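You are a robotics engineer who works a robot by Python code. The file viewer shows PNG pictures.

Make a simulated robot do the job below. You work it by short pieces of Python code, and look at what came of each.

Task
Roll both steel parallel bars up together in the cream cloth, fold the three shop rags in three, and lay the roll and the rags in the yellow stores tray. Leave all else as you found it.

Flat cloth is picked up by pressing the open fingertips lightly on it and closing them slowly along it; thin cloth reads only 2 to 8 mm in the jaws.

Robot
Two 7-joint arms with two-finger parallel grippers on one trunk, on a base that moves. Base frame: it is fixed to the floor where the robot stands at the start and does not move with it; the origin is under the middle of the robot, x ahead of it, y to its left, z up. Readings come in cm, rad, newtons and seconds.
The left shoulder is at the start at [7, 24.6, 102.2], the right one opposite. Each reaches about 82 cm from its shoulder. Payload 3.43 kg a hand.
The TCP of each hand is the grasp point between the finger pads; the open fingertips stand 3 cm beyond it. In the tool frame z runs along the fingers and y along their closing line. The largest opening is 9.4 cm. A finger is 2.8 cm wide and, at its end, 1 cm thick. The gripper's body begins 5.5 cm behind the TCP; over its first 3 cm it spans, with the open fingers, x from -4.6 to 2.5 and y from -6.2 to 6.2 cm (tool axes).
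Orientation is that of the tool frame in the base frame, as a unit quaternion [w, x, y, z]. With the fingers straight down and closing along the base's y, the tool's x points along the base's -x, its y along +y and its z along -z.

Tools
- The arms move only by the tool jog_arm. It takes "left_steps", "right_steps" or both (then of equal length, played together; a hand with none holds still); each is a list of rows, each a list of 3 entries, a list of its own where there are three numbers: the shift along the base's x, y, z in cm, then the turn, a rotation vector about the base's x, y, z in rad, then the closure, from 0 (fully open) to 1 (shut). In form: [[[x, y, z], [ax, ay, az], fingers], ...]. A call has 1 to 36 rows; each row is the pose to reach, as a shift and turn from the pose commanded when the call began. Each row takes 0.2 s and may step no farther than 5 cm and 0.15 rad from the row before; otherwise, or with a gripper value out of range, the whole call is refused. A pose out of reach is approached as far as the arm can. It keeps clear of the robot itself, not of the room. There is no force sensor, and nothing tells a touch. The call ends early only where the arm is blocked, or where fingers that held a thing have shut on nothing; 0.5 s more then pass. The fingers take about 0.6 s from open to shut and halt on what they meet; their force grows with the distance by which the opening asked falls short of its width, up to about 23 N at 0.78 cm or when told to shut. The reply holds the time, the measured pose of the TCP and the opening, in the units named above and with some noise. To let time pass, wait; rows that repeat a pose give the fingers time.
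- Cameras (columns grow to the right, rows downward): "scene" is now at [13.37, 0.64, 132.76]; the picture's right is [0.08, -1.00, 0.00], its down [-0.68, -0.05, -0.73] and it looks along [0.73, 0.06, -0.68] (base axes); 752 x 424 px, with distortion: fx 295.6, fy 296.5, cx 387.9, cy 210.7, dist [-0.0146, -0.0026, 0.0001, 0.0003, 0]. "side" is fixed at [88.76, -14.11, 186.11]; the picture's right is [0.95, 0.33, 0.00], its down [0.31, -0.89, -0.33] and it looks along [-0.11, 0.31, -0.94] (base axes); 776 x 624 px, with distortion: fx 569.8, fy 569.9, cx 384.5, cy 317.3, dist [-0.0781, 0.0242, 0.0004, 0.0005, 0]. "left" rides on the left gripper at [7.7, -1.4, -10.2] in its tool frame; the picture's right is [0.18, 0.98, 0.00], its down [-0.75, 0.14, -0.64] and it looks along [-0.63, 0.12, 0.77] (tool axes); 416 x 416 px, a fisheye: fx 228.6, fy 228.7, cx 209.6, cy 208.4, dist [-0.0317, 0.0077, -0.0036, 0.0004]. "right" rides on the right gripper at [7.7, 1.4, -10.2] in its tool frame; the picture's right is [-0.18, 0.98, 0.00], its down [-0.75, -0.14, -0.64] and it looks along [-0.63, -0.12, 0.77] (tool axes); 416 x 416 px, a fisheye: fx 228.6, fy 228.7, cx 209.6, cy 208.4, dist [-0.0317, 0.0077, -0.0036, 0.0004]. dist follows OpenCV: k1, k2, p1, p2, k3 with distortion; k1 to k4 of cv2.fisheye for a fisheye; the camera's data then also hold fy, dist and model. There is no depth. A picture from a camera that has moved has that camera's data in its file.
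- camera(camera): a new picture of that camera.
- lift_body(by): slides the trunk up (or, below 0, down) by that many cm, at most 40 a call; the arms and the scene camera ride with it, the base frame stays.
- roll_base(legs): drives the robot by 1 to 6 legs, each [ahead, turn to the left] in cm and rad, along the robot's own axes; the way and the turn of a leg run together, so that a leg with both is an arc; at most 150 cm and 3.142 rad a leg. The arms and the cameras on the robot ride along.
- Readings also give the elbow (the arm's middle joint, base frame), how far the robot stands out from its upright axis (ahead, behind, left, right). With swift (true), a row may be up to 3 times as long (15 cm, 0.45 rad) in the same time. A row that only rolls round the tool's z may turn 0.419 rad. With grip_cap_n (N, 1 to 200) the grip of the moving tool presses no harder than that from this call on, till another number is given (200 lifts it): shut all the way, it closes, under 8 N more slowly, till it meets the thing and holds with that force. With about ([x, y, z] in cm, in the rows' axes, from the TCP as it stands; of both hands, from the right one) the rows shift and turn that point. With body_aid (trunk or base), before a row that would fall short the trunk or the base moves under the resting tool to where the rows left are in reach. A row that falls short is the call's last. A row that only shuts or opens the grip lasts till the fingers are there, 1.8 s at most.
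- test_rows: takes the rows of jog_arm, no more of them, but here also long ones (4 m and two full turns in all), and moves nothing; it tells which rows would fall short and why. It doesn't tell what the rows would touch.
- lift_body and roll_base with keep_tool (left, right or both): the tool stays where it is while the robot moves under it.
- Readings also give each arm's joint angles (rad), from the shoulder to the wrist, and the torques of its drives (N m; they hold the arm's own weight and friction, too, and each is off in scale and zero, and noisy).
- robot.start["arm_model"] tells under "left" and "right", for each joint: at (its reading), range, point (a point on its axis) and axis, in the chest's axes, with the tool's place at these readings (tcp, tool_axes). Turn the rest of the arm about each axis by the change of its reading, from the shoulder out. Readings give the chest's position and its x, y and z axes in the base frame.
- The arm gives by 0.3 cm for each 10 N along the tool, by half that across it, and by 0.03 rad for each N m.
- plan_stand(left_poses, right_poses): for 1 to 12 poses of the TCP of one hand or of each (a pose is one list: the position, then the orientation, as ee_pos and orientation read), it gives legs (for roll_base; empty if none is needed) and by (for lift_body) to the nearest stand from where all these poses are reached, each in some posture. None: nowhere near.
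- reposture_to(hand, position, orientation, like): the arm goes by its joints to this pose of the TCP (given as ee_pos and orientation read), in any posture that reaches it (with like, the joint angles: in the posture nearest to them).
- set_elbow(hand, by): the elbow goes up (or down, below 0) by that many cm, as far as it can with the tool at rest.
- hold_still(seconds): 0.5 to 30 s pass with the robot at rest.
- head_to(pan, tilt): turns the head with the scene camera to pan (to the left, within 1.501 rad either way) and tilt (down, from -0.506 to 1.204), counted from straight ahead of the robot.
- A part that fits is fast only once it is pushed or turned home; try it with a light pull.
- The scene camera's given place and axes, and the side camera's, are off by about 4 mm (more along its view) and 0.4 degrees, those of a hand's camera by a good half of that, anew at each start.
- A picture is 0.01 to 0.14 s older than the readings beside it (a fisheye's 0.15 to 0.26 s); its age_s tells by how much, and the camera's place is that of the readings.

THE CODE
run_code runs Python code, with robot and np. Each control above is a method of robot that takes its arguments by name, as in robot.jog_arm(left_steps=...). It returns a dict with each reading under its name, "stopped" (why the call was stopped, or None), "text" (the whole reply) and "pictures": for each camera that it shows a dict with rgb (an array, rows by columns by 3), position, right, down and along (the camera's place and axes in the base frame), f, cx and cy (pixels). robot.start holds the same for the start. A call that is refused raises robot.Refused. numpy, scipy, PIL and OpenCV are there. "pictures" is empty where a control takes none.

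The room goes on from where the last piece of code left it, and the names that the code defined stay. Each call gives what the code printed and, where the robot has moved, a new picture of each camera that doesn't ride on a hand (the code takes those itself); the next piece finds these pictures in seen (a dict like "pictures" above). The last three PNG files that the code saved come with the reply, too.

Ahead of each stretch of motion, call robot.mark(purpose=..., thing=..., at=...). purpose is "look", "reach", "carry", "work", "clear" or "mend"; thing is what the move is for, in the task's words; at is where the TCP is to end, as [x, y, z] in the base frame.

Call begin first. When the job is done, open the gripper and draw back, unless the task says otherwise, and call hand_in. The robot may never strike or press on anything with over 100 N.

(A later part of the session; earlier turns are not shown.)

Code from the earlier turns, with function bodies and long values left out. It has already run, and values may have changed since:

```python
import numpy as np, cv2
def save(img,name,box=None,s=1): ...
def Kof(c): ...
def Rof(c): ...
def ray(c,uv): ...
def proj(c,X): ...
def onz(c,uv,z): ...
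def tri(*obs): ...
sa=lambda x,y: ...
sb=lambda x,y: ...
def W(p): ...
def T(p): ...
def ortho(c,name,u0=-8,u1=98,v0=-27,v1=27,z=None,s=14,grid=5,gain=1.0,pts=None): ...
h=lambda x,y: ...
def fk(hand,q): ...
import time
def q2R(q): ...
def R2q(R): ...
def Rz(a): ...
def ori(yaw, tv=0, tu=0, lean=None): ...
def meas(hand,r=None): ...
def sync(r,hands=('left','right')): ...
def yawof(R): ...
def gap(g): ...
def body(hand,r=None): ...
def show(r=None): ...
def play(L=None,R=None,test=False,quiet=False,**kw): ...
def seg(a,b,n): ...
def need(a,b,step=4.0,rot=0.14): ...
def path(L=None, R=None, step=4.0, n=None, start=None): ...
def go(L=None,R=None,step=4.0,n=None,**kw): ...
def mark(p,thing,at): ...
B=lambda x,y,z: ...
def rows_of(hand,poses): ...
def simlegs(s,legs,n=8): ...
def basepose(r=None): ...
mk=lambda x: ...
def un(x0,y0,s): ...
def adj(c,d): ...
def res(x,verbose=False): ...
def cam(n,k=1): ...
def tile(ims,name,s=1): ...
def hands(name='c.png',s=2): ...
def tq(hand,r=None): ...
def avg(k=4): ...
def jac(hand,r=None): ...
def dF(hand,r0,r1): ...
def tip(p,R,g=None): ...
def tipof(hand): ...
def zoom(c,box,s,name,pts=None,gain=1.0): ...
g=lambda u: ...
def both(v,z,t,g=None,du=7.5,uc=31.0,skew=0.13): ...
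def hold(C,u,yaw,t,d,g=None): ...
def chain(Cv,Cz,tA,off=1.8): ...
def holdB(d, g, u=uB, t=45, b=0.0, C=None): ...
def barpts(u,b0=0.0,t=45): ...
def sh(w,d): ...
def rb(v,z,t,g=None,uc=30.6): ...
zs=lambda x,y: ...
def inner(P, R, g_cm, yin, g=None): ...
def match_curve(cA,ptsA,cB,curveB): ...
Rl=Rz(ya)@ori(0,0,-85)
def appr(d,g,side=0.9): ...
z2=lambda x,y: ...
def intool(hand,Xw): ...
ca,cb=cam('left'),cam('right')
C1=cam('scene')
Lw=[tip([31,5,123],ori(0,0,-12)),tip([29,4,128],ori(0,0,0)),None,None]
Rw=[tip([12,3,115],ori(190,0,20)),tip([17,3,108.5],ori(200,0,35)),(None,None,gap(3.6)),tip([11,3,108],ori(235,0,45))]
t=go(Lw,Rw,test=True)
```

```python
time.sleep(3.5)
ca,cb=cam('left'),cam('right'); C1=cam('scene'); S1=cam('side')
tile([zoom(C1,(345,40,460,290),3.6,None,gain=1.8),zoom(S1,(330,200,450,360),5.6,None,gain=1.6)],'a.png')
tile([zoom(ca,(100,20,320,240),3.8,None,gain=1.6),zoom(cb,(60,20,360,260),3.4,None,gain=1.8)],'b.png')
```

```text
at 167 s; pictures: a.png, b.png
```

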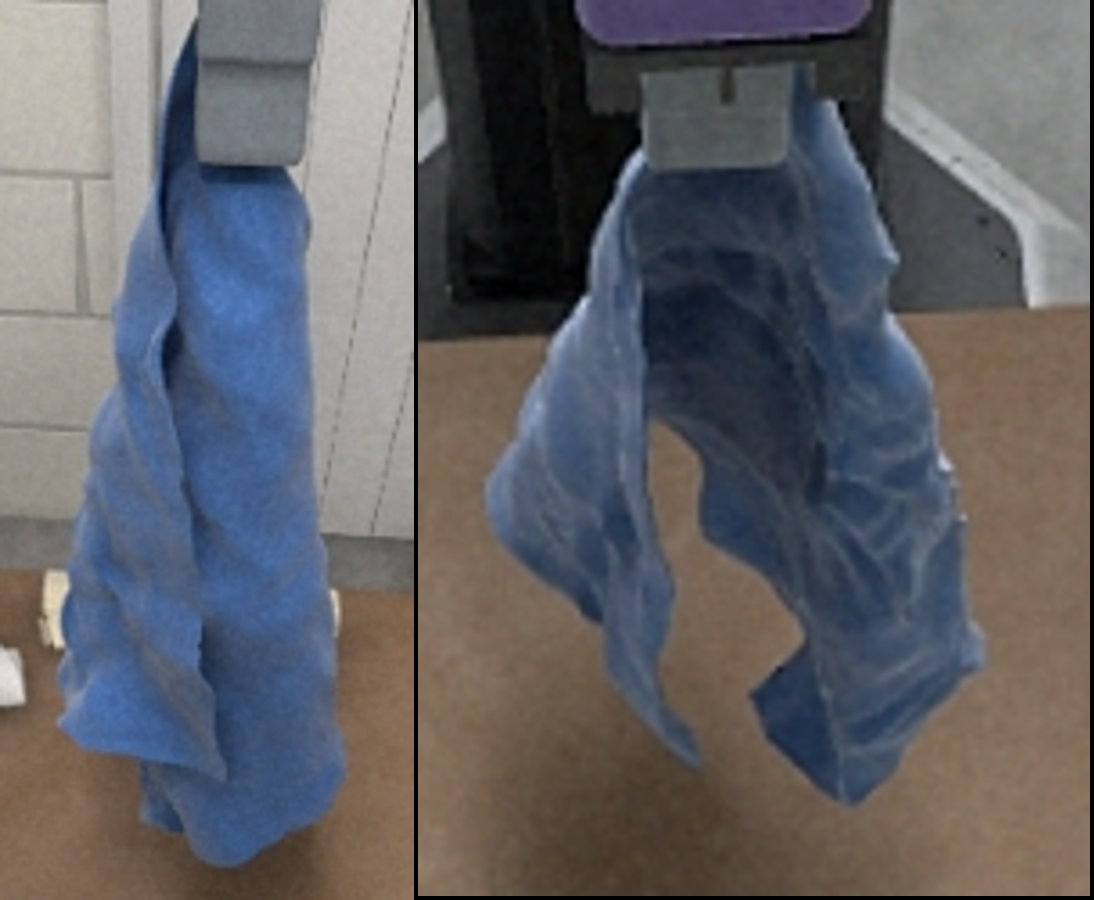

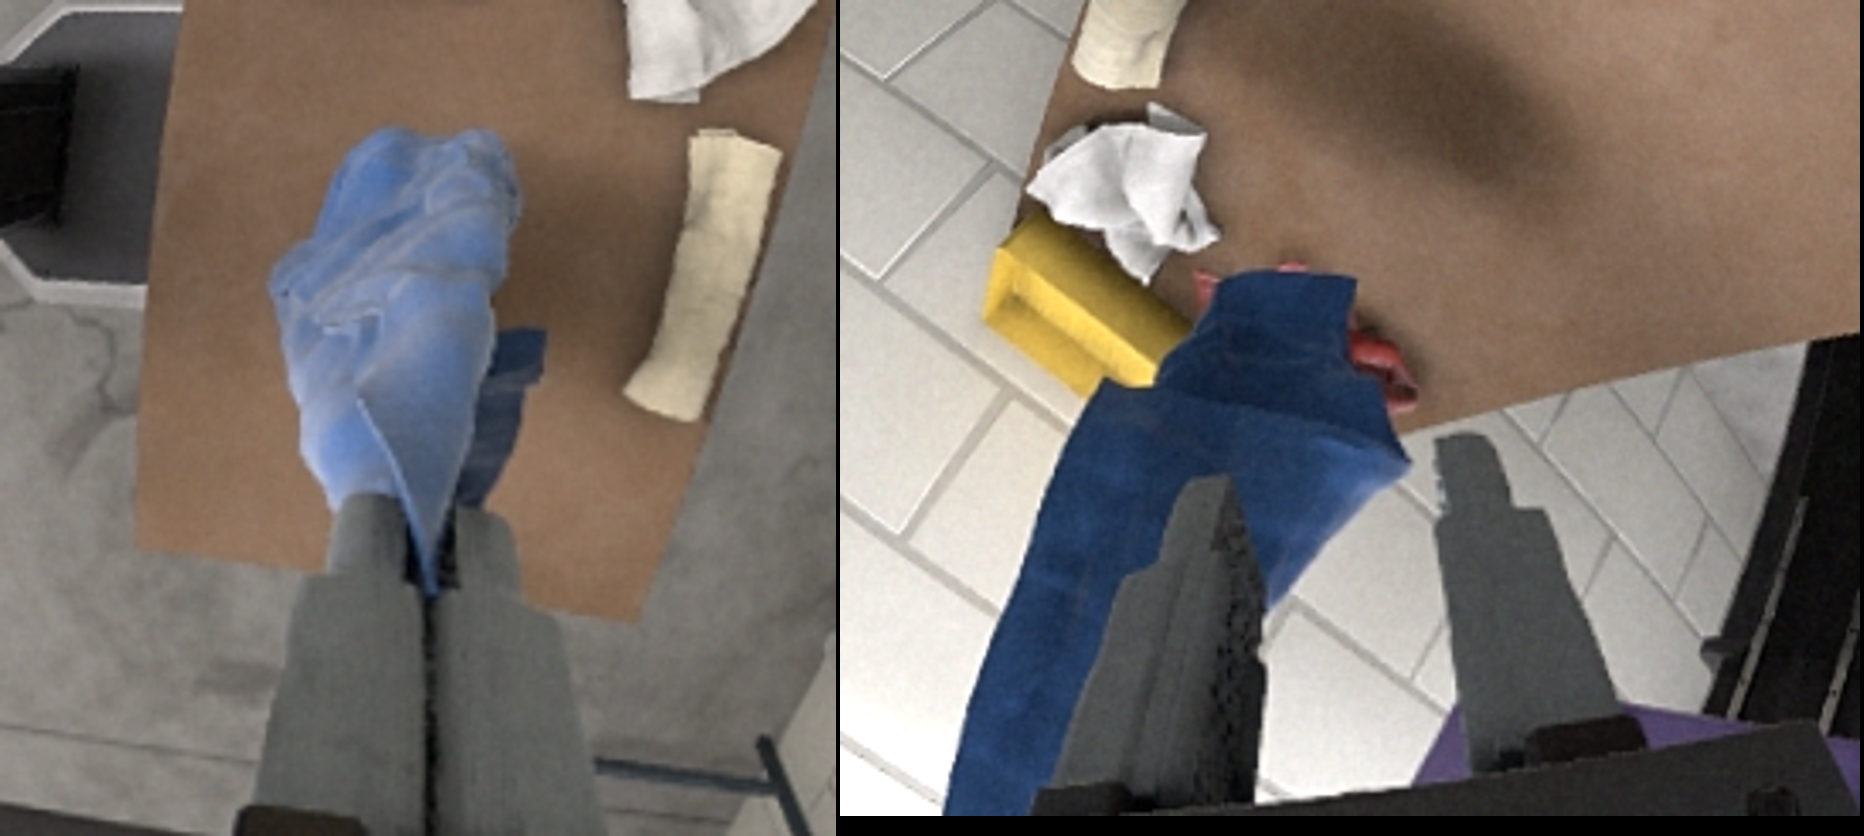

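```python
zS=lambda x,y: un(330,200,5.6)(x-418,y); zL=un(100,20,3.8); zR=lambda x,y: un(60,20,3.4)(x-840,y)
X,e=tri((S1,zS(700,768)),(ca,zL(545,329)),(cb,zR(1103,379))); print('R0',T(X),e)
print('lower edge'); match_curve(cb,[zR(*p) for p in [(1180,388),(1260,408),(1340,440),(1408,462)]],S1,[zS(*p) for p in [(700,768),(640,710),(607,670),(598,622),(540,575),(497,535),(487,490)]])
print('free edge'); match_curve(cb,[zR(*p) for p in [(1075,430),(1045,490),(1020,580),(975,690)]],S1,[zS(*p) for p in [(700,768),(690,730),(662,690),(672,600),(648,500),(640,300)]])
```

```text
R0 [ 28.24  -2.09 103.41] [0.05, 0.04, 0.03]
lower edge
[ 26.25   0.52 102.48] [0.0, 0.0]
[ 25.17   3.38 101.48] [0.0, 0.0]
[ 22.8    6.04 101.45] [0.0, 0.0]
[ 22.43   8.22 100.28] [0.47, 0.47]
free edge
[ 27.9   -1.72 105.9 ] [0.0, 0.0]
[ 27.35  -1.3  108.58] [0.0, 0.0]
[ 27.65  -0.15 111.86] [0.01, 0.01]
[ 27.24   0.56 116.22] [0.01, 0.01]
at 167 s; pictures: none, as the robot has not moved
```

```python
Rr=Rz(np.radians(33))@ori(0,0,85)
Pc=np.array([22.9,4.8,104.5])
Lw=[tip([29,4,128],ori(-45)),tip([29,4,128],ori(-90))]
Rw=[tip([12,1,106],Rz(np.radians(15))@ori(300,0,65),gap(3.6)),tip(Pc-5.5*Rr[:,2],Rr)]
t=go(Lw+[None],Rw+[tip(Pc+2.3*Rr[:,2],Rr)],test=True)
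if 'every row' in t['text']:
    mark('reach','blue shop rag',Pc)
    go(Lw,Rw,step=3)
    time.sleep(3.5)
    ca,cb=cam('left'),cam('right'); C1=cam('scene'); S1=cam('side')
    tile([zoom(C1,(345,140,520,290),5,None,gain=1.8),zoom(S1,(280,220,450,370),5,None,gain=1.6)],'a.png')
    tile([zoom(ca,(100,20,320,240),3.8,None,gain=1.6),zoom(cb,(100,20,320,240),3.8,None,gain=1.8)],'b.png')
```

```text
test: 21 rows; every row is in reach
t 171.6 stopped: None
  left tcp [ 28.91   4.02 131.05] err [-0.09  0.02  0.05] yaw -90 z [ 0.  0. -1.] gap 0.18 elbow [ 55.43  19.51 136.5 ] q [2.46 0.18 1.44 1.18 1.41 2.49 0.13]
  right tcp [ 15.79   0.2  105.31] err [-0.01  0.01  0.07] yaw 33 z [ 0.84  0.54 -0.08] gap 3.59 elbow [-16.31  19.27 107.5 ] q [ 1.2   0.86  1.87  1.51  2.22  1.89 -2.17]
at 174 s; pictures: scene, side, a.png, b.png
```

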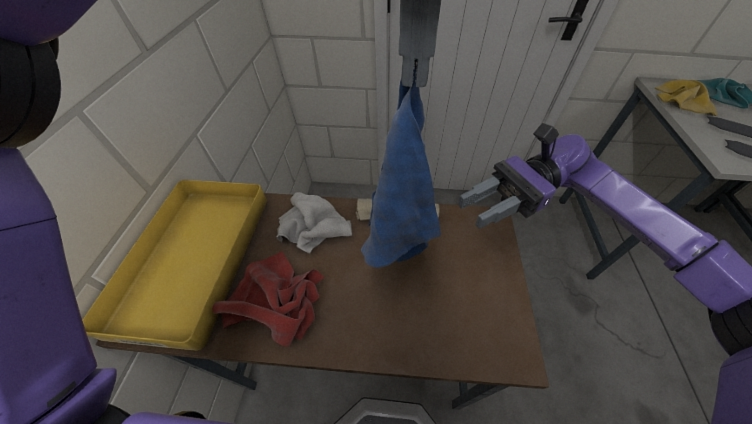

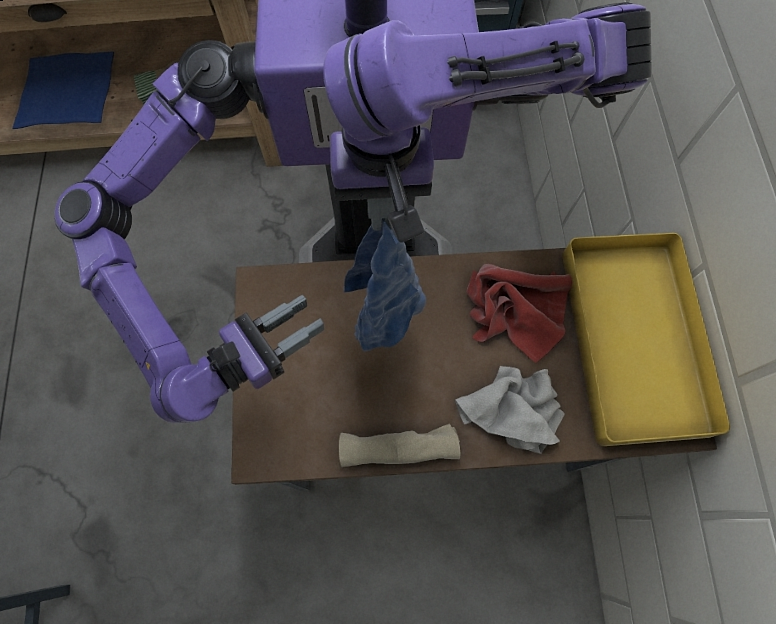

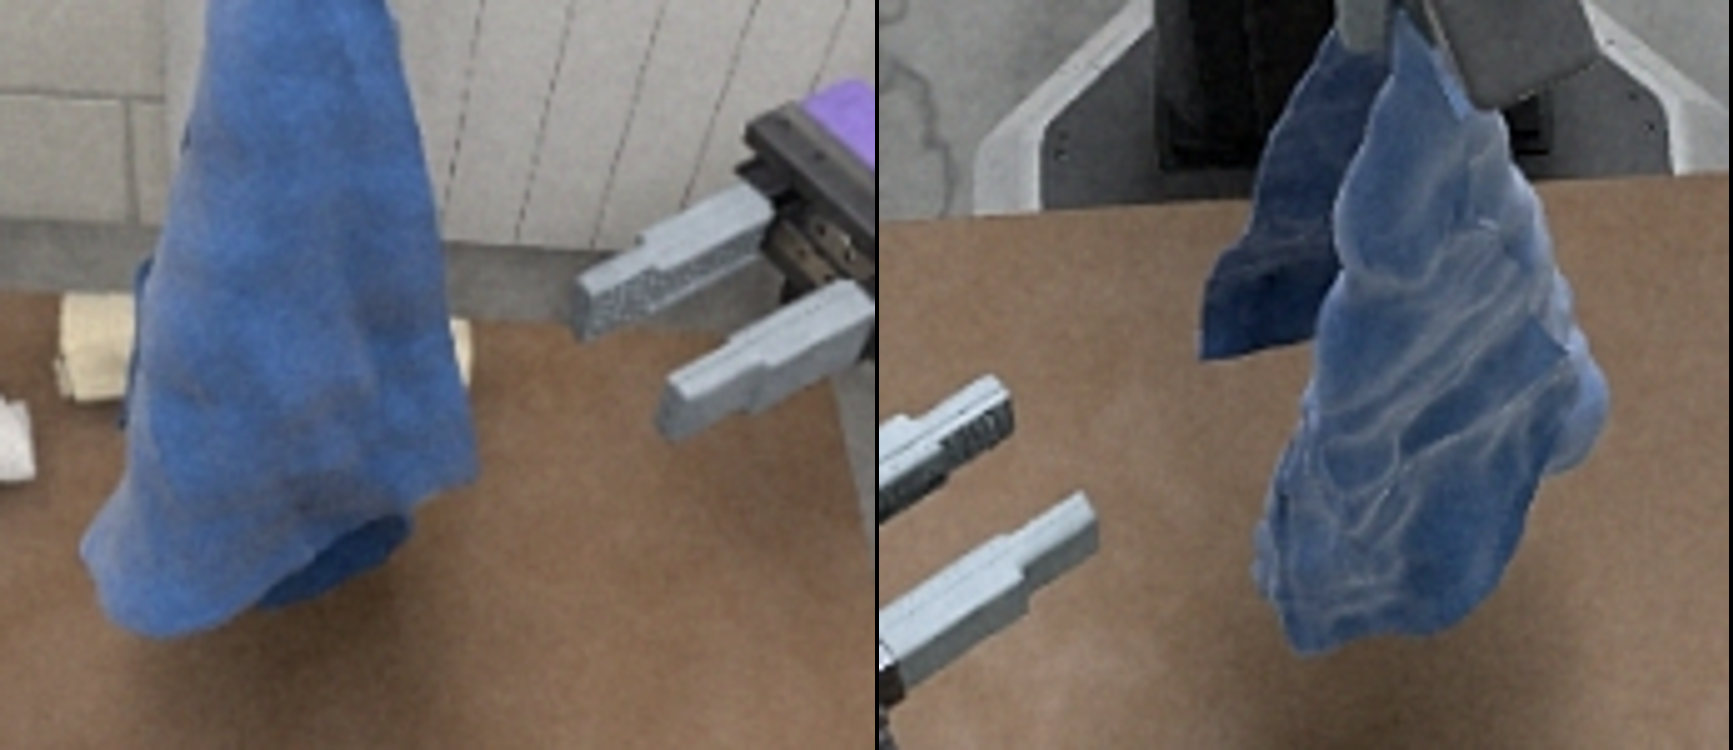

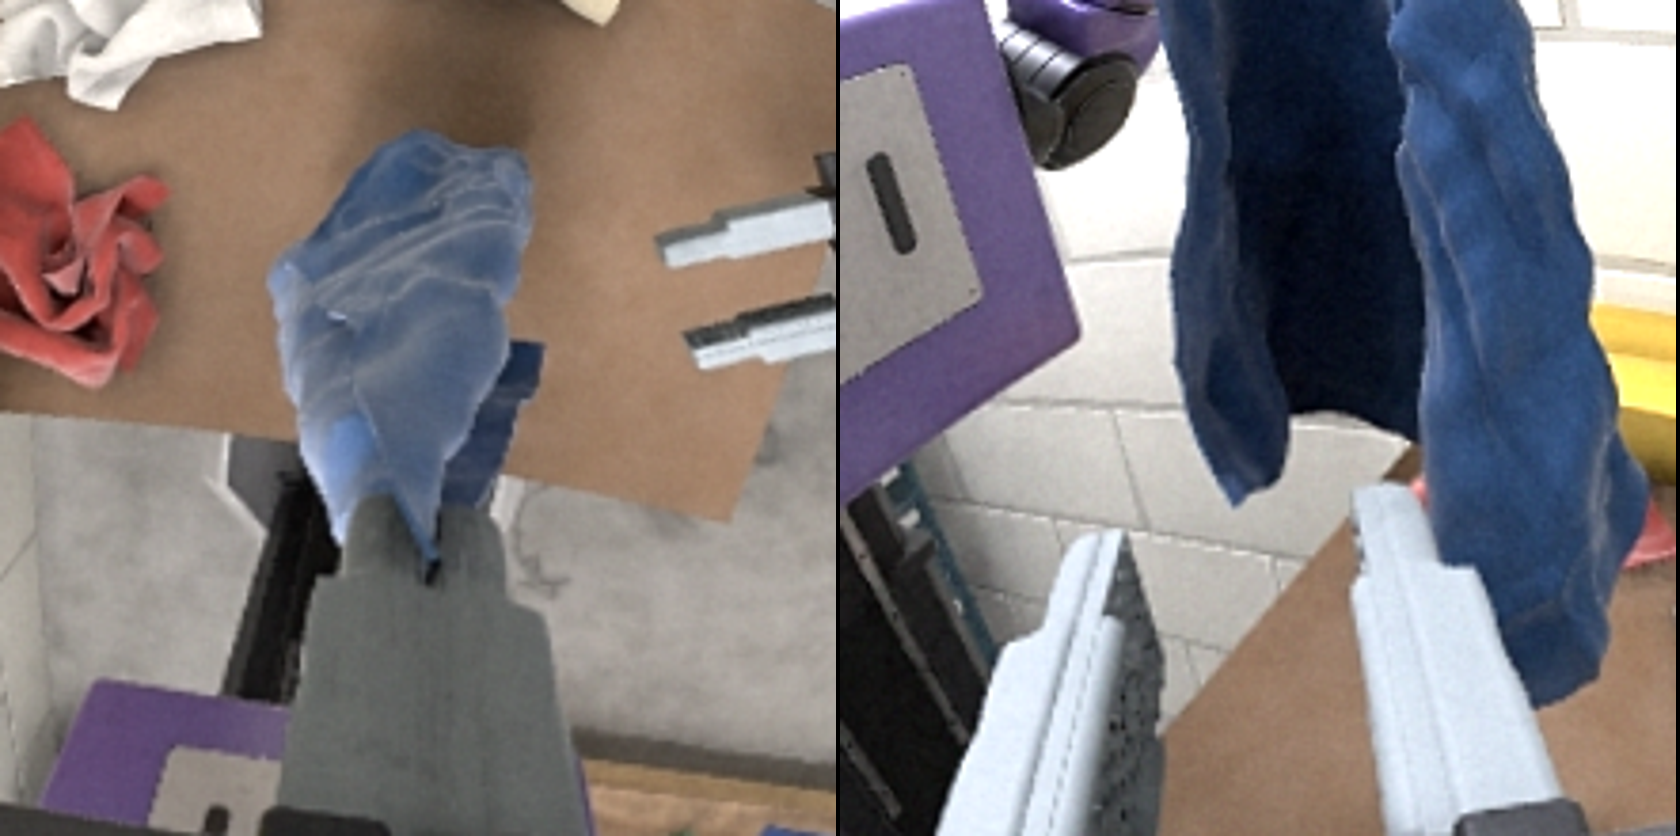

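```python
zC=un(345,140,5); zS=lambda x,y: un(280,220,5)(x-879,y); zL=un(100,20,3.8); zR=lambda x,y: un(100,20,3.8)(x-840,y)
X,e=tri((C1,zC(478,478)),(S1,zS(1200,358)),(ca,zL(545,343)),(cb,zR(1235,506))); print('R0',T(X),e,intool('right',X))
R0=T(X); Pc=R0+[0,0,1.15]
Rw=[tip(Pc-1.5*Rr[:,2],Rr),tip(Pc+2.4*Rr[:,2],Rr)]
go(None,Rw,step=1.5)
ca,cb=cam('left'),cam('right'); C1=cam('scene')
tile([zoom(C1,(380,170,500,290),6,None,gain=1.8),zoom(cb,(130,70,300,240),4.3,None,gain=1.8)],'a.png')
```

```text
R0 [ 22.87   5.57 103.16] [0.21, 0.23, 0.05, 0.23] [-1.43 -0.67  6.  ]
t 175.3 stopped: None
  left tcp [ 28.94   4.   131.04] err [-0.06  0.    0.04] yaw -90 z [ 0.  0. -1.] gap 0.18 elbow [ 55.43  19.51 136.5 ] q [2.46 0.18 1.44 1.18 1.41 2.49 0.13]
  right tcp [ 22.35   5.2  104.38] err [-0.01 -0.04  0.01] yaw 32 z [ 0.84  0.54 -0.08] gap 3.59 elbow [-16.25  19.68 106.2 ] q [ 1.14  0.86  1.87  1.75  2.31  1.57 -2.  ]
at 175 s; pictures: scene, side, a.png
```

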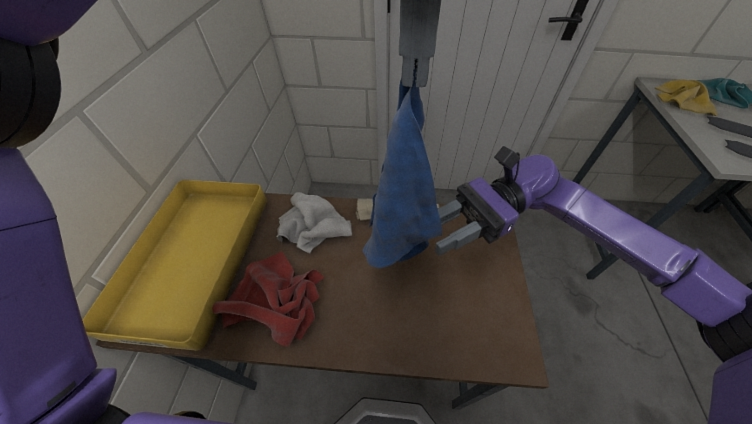

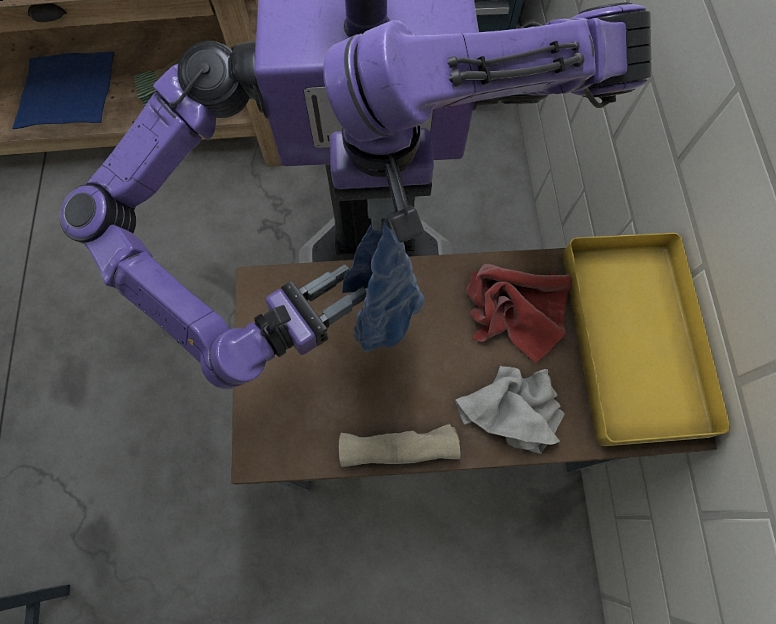

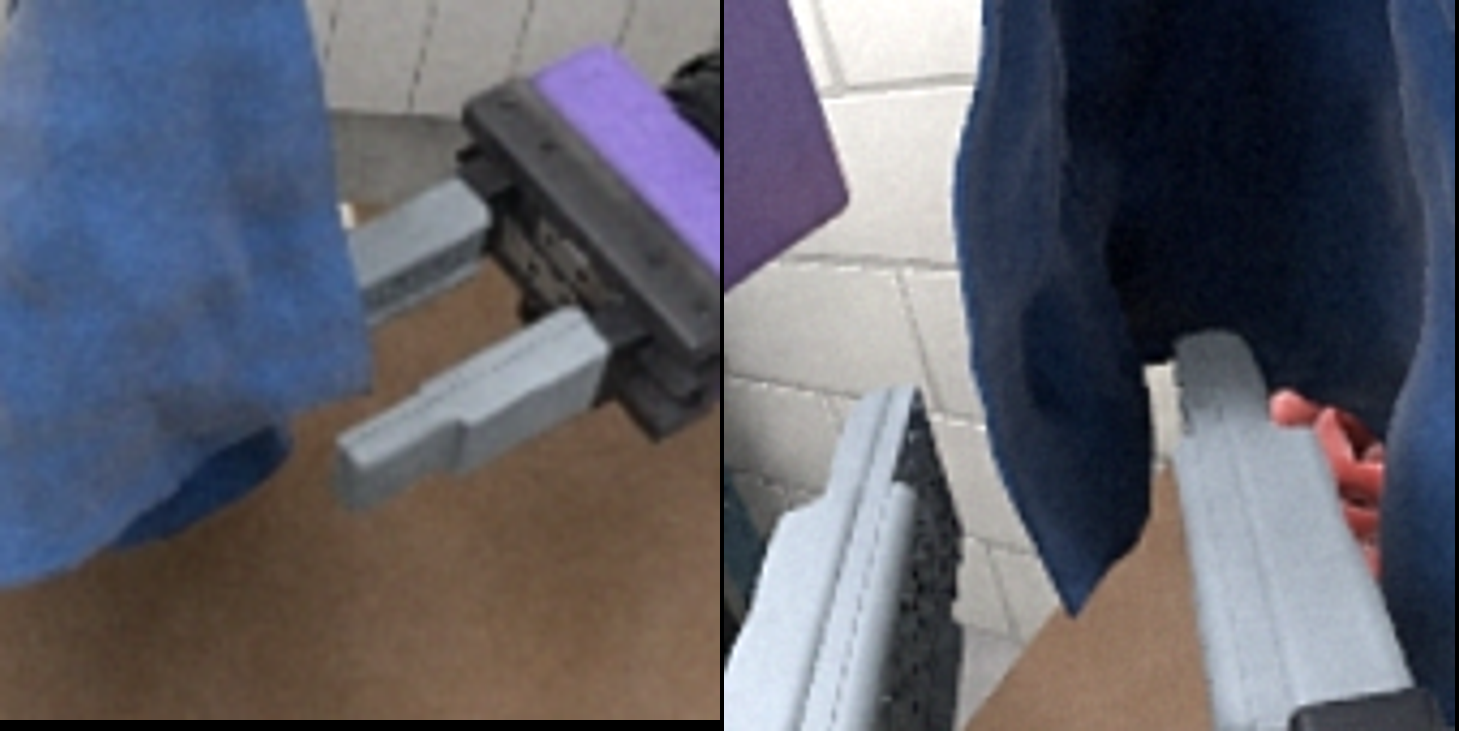

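```python
mark('work','blue shop rag',[4.8,8,114])
go(None,[(None,None,1)],n=[5],quiet=True)
Lw=[tip([30,5,125],ori(-60)),tip([30,7,118],ori(-25)),tip([29.7,8,111.5],ori(0))]
Rw=[tip([16,6.5,106.5],Rz(np.radians(20))@ori(0,0,60)),tip([8.5,7.5,109],Rz(np.radians(8))@ori(0,0,28)),tip([4.9,8,111.5],ori(0))]
for a,b in zip(Lw,Rw): print(np.linalg.norm(a[0]+3*a[1][:,2]-b[0]-3*b[1][:,2]))
t=go(Lw,Rw,test=True)
if 'every row' in t['text']:
    go(Lw,Rw,step=2.5)
    C1=cam('scene'); S1=cam('side')
    tile([zoom(C1,(340,120,640,330),3.4,None,gain=1.8),zoom(S1,(200,200,420,400),3.5,None,gain=1.6)],'a.png')
```

```text
23.24865587512534
23.313086453749534
24.799999999999997
test: 13 rows; every row is in reach
t 180.7 stopped: None
  left tcp [ 29.59   7.98 114.5 ] err [-0.11 -0.02  0.  ] yaw 0 z [-0.01  0.   -1.  ] gap 0.18 elbow [ 62.11  12.92 126.1 ] q [2.   0.42 1.71 1.83 1.27 2.18 2.31]
  right tcp [  4.95   7.99 114.6 ] err [ 0.05 -0.01  0.1 ] yaw -0 z [ 0.  0. -1.] gap 0.18 elbow [-20.82  25.6  121.2 ] q [ 2.02  1.12  1.69  2.1   1.07  2.46 -1.47]
at 182 s; pictures: scene, side, a.png
```

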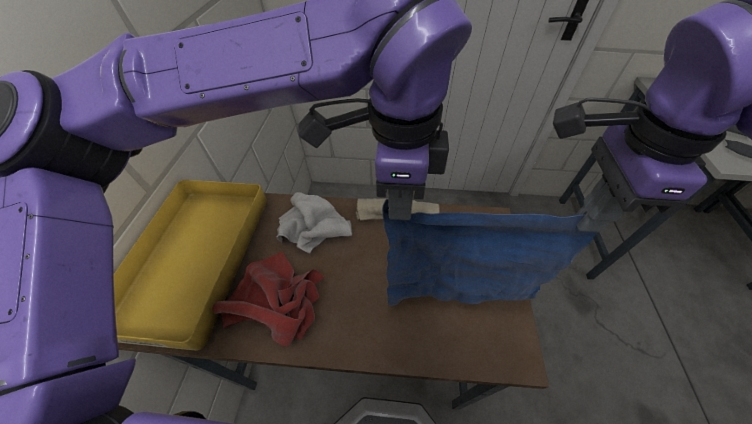

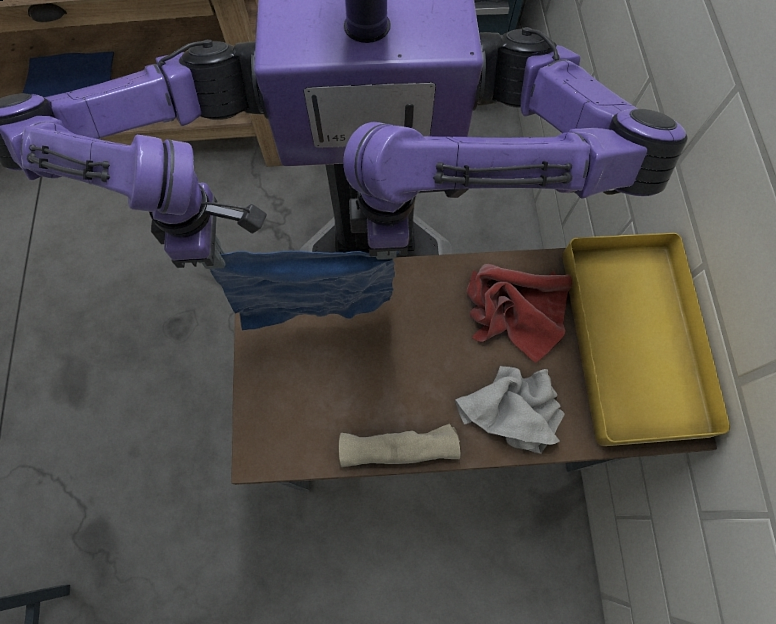

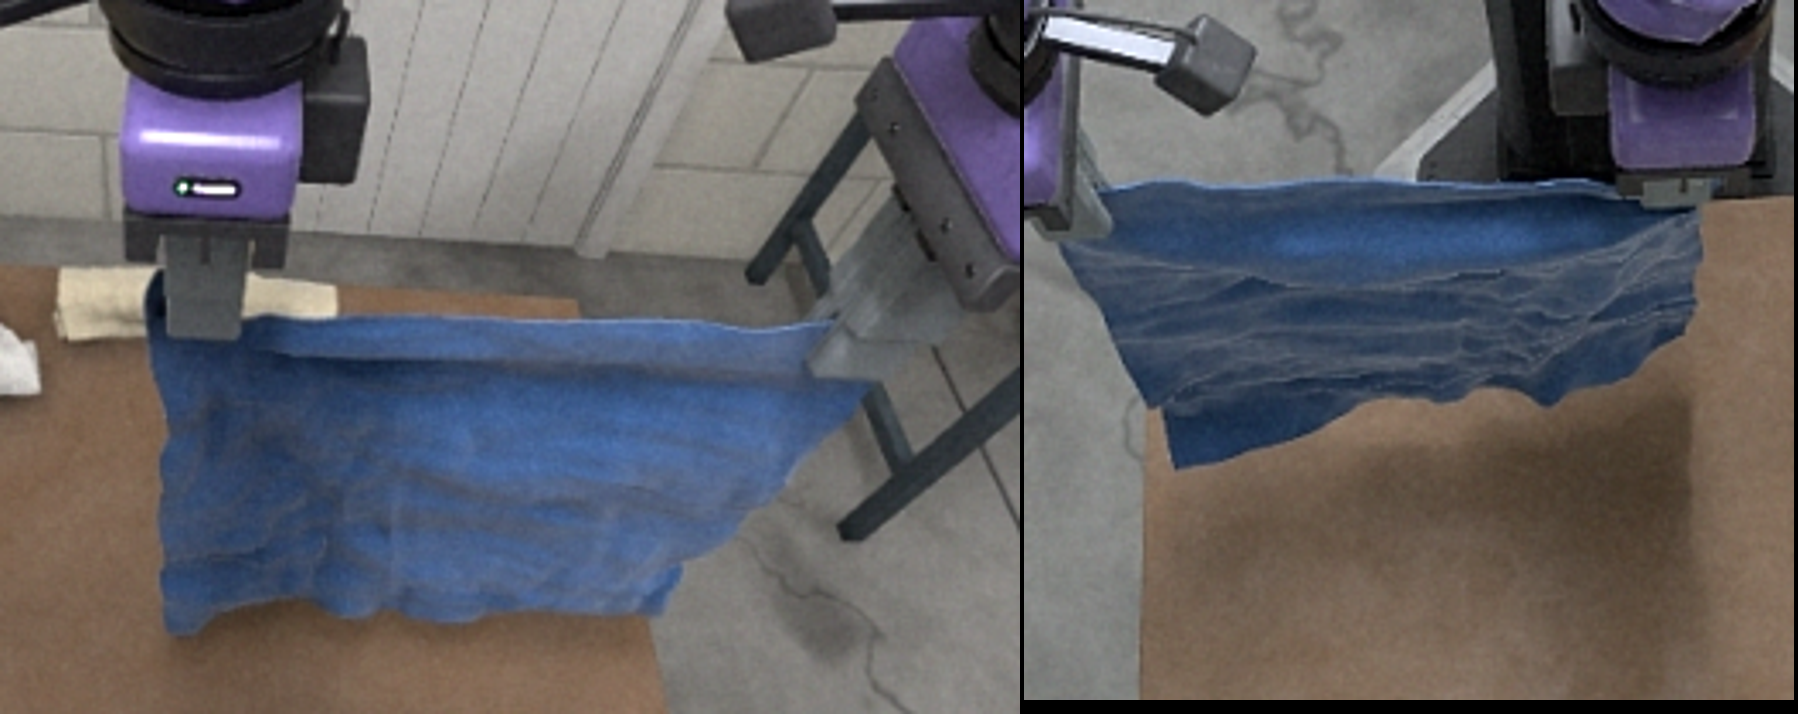

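```python
time.sleep(3.4)
C1=cam('scene',2); S1=cam('side',2); ca,cb=cam('left'),cam('right')
tile([zoom(C1,(370,190,610,330),4,None,gain=1.8),zoom(S1,(200,230,410,350),4,None,gain=1.6)],'a.png')
tile([zoom(ca,(100,20,320,240),3.8,None,gain=1.6),zoom(cb,(100,20,320,240),3.8,None,gain=1.8)],'b.png')
```

```text
at 183 s; pictures: a.png, b.png
```

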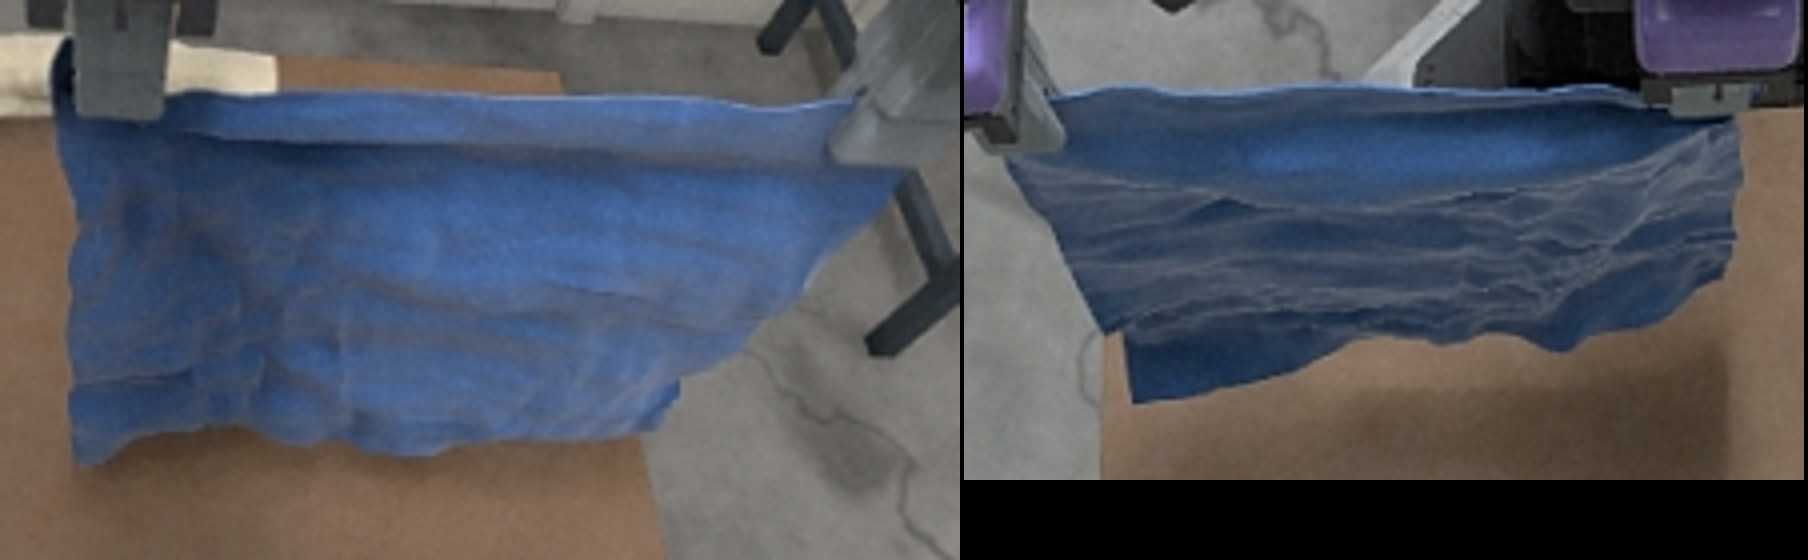

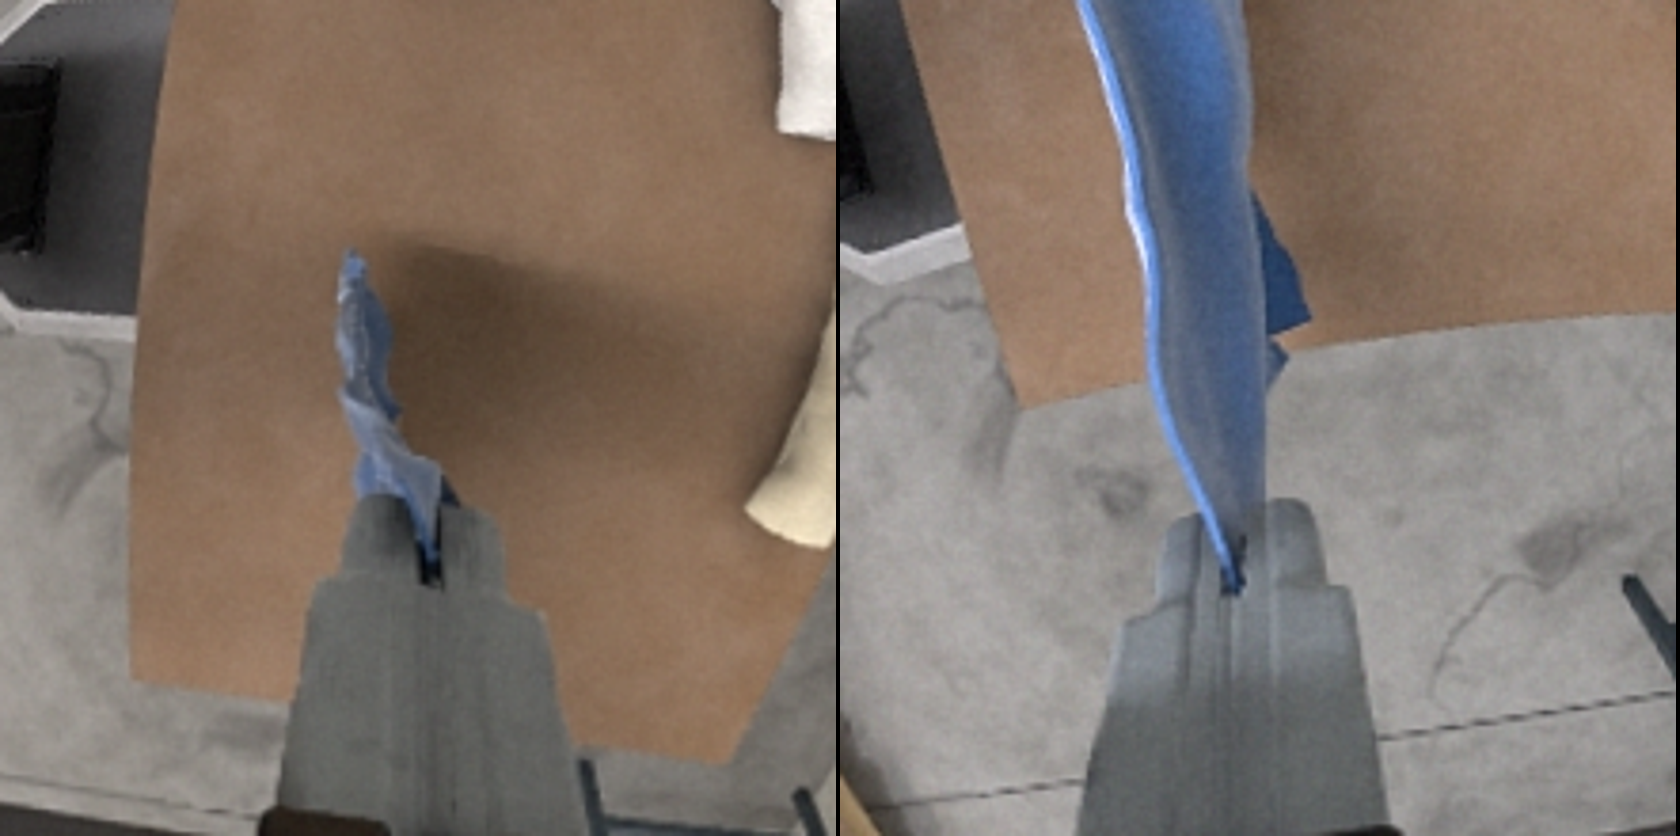

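```python
zC=un(370,190,4); zS=lambda x,y: un(200,230,4)(x-964,y)
print(*[(T(X),e) for X,e in [tri((C1,zC(78,466)),(S1,zS(1724,277))),tri((C1,zC(657,430)),(S1,zS(1134,404)),(cb,zR(1311,320))),tri((C1,zC(66,38)),(ca,zL(432,572))),tri((C1,zC(856,98)),(cb,zR(1225,560)))]],sep='\n')
```

```text
(array([30.66, 11.  , 85.24]), [0.0, 0.0])
(array([ 2.16,  6.46, 85.2 ]), [0.97, 0.46, 0.58])
(array([ 31.44,   8.07, 114.61]), [0.07, 0.07])
(array([  6.54,   8.15, 114.13]), [0.04, 0.04])
at 183 s; pictures: none, as the robot has not moved
```

```python
G={'uL':29.65,'uR':4.95,'yL':0,'yR':0,'dv':0}
def pr(v,z,t=0,g=None,du=0): return tip([G['uL']+du,v+G['dv'],z],ori(G['yL'],t),g),tip([G['uR']-du,v-G['dv'],z],ori(G['yR'],t),g)
def run(ws,step=2.5,n=None,purpose=None,thing=None,**kw):
    L=[w[0] for w in ws];R=[w[1] for w in ws]
    t=go(L,R,step=4.5,test=True)
    if 'every row' not in t['text']: return None
    if purpose: mark(purpose,thing,R[-1][0])
    return go(L,R,step=step,n=n,**kw)
def tops(u0,u1,v0=-20,v1=24,z=80.5,s=20,name='a.png',grid=2):
    global C1,S1
    C1=cam('scene',2); S1=cam('side',2)
    tile([ortho(S1,None,u0,u1,v0,v1,z=z,s=s,grid=grid,gain=1.3),ortho(C1,None,u0,u1,v0,v1,z=z,s=s,grid=grid,gain=1.7)],name)
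run([pr(9.5,108),pr(6.5,105.3),pr(1,101),pr(-5,96.5),pr(-10.5,92.3),pr(-14.8,89)],step=1.8,purpose='work',thing='blue shop rag')
tops(-2,38)
```

```text
test: 10 rows; every row is in reach
t 187.7 stopped: None
  left tcp [ 29.49 -14.69  91.93] err [-0.16  0.11 -0.07] yaw -0 z [-0.01  0.   -1.  ] gap 0.18 elbow [ 53.19   8.96 114.2 ] q [1.59 0.11 1.43 0.98 1.12 1.76 1.9 ]
  right tcp [  5.   -14.83  92.07] err [ 0.05 -0.03  0.07] yaw 0 z [-0.    0.01 -1.  ] gap 0.18 elbow [-11.45  14.31 112.9 ] q [ 1.52  0.65  1.56  1.27  0.97  1.84 -1.55]
at 188 s; pictures: scene, side, a.png
```

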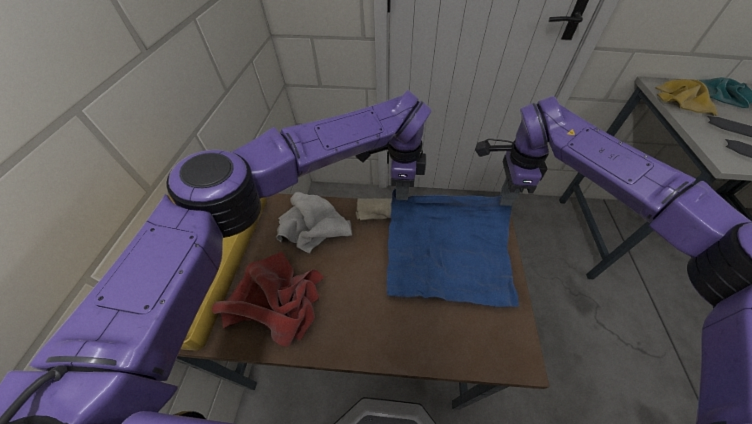

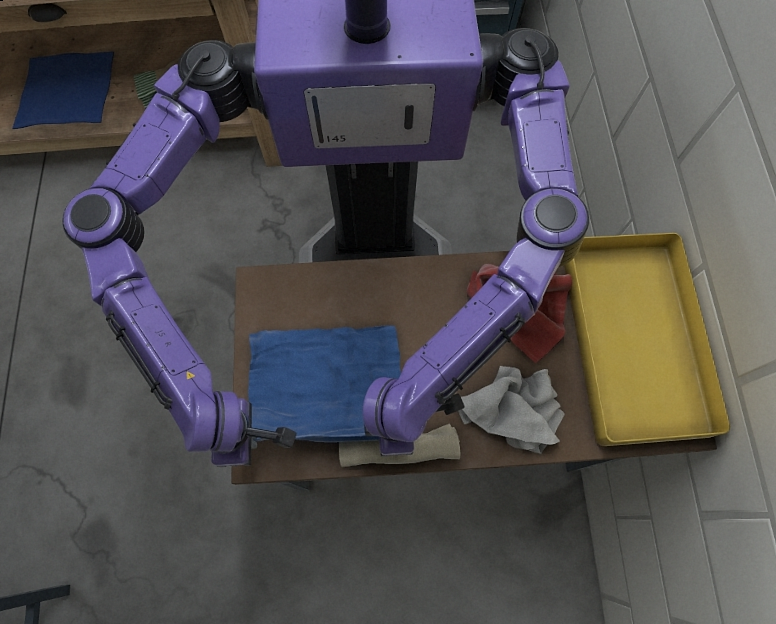

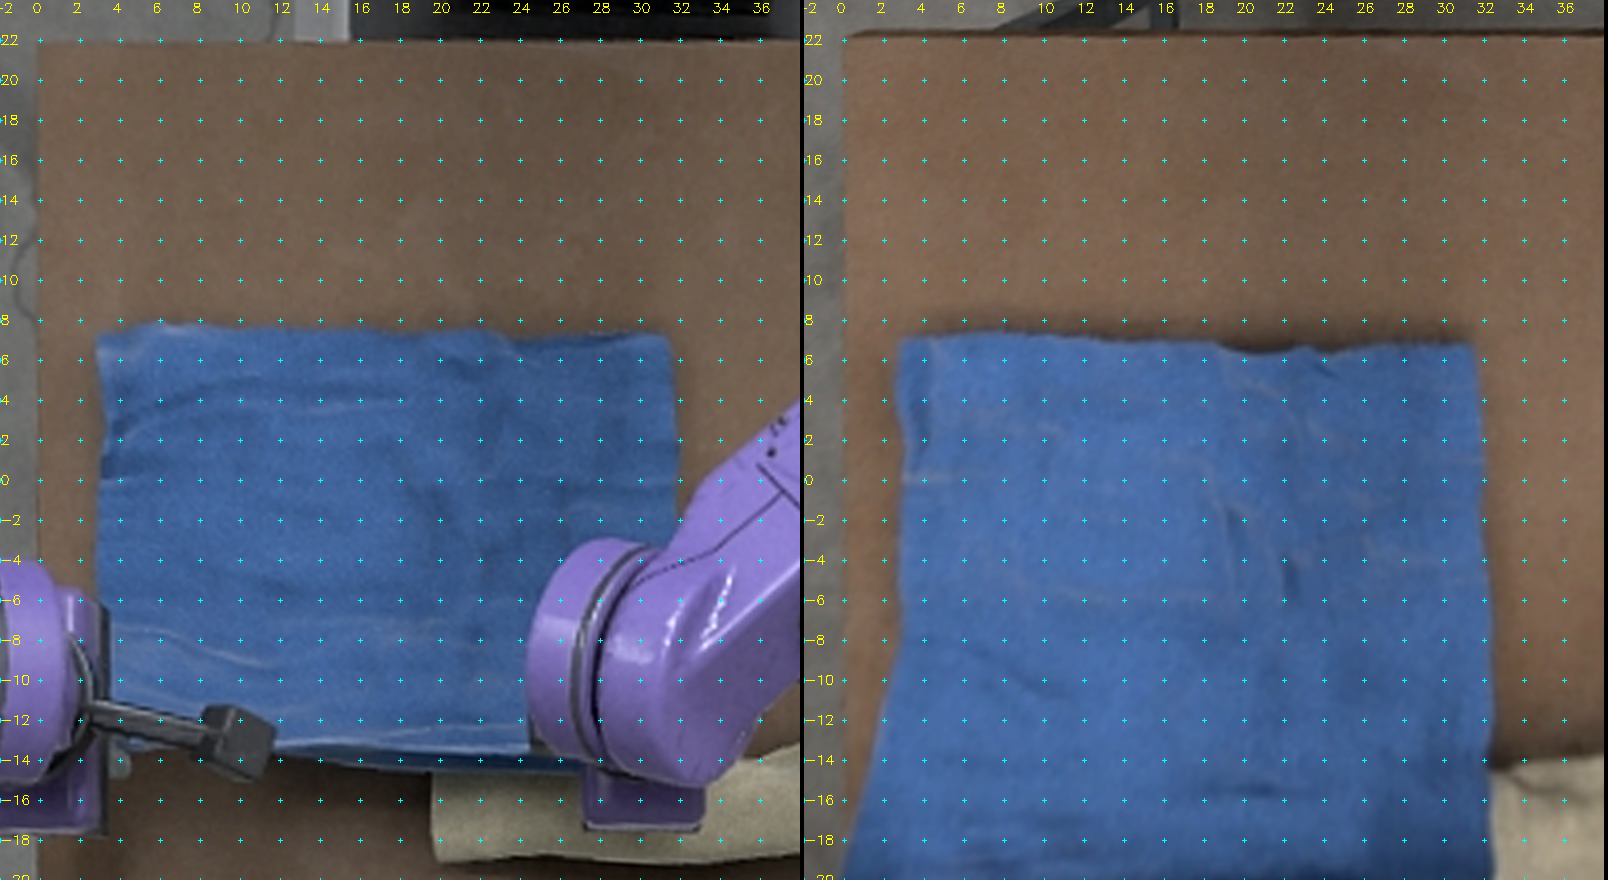

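```python
G['dv']=-0.15; G['uL']=29.55
run([pr(-14.0,87.0,-6),pr(-12,86.2,-16),pr(-9.3,85.4,-28),pr(-7.0,83.8,-40),pr(-5.7,81.9,-48)],step=1.5,purpose='work',thing='blue shop rag')
tops(-2,38); ca,cb=hands()
```

```text
test: 8 rows; every row is in reach
t 190.6 stopped: None
  left tcp [29.47 -3.58 83.96] err [-0.08  0.04  0.05] yaw -0 z [-0.01 -0.74 -0.67] gap 0.18 elbow [ 61.18  10.71 108.1 ] q [ 1.39  0.38  1.22  1.94 -0.12  1.7   2.92]
  right tcp [ 5.   -3.4  83.95] err [ 0.05 -0.07  0.04] yaw 0 z [-0.   -0.74 -0.67] gap 0.18 elbow [-21.86  27.77 107.5 ] q [ 1.05  1.2   1.53  2.23 -0.12  1.2  -0.44]
at 191 s; pictures: scene, side, a.png, c.png
```

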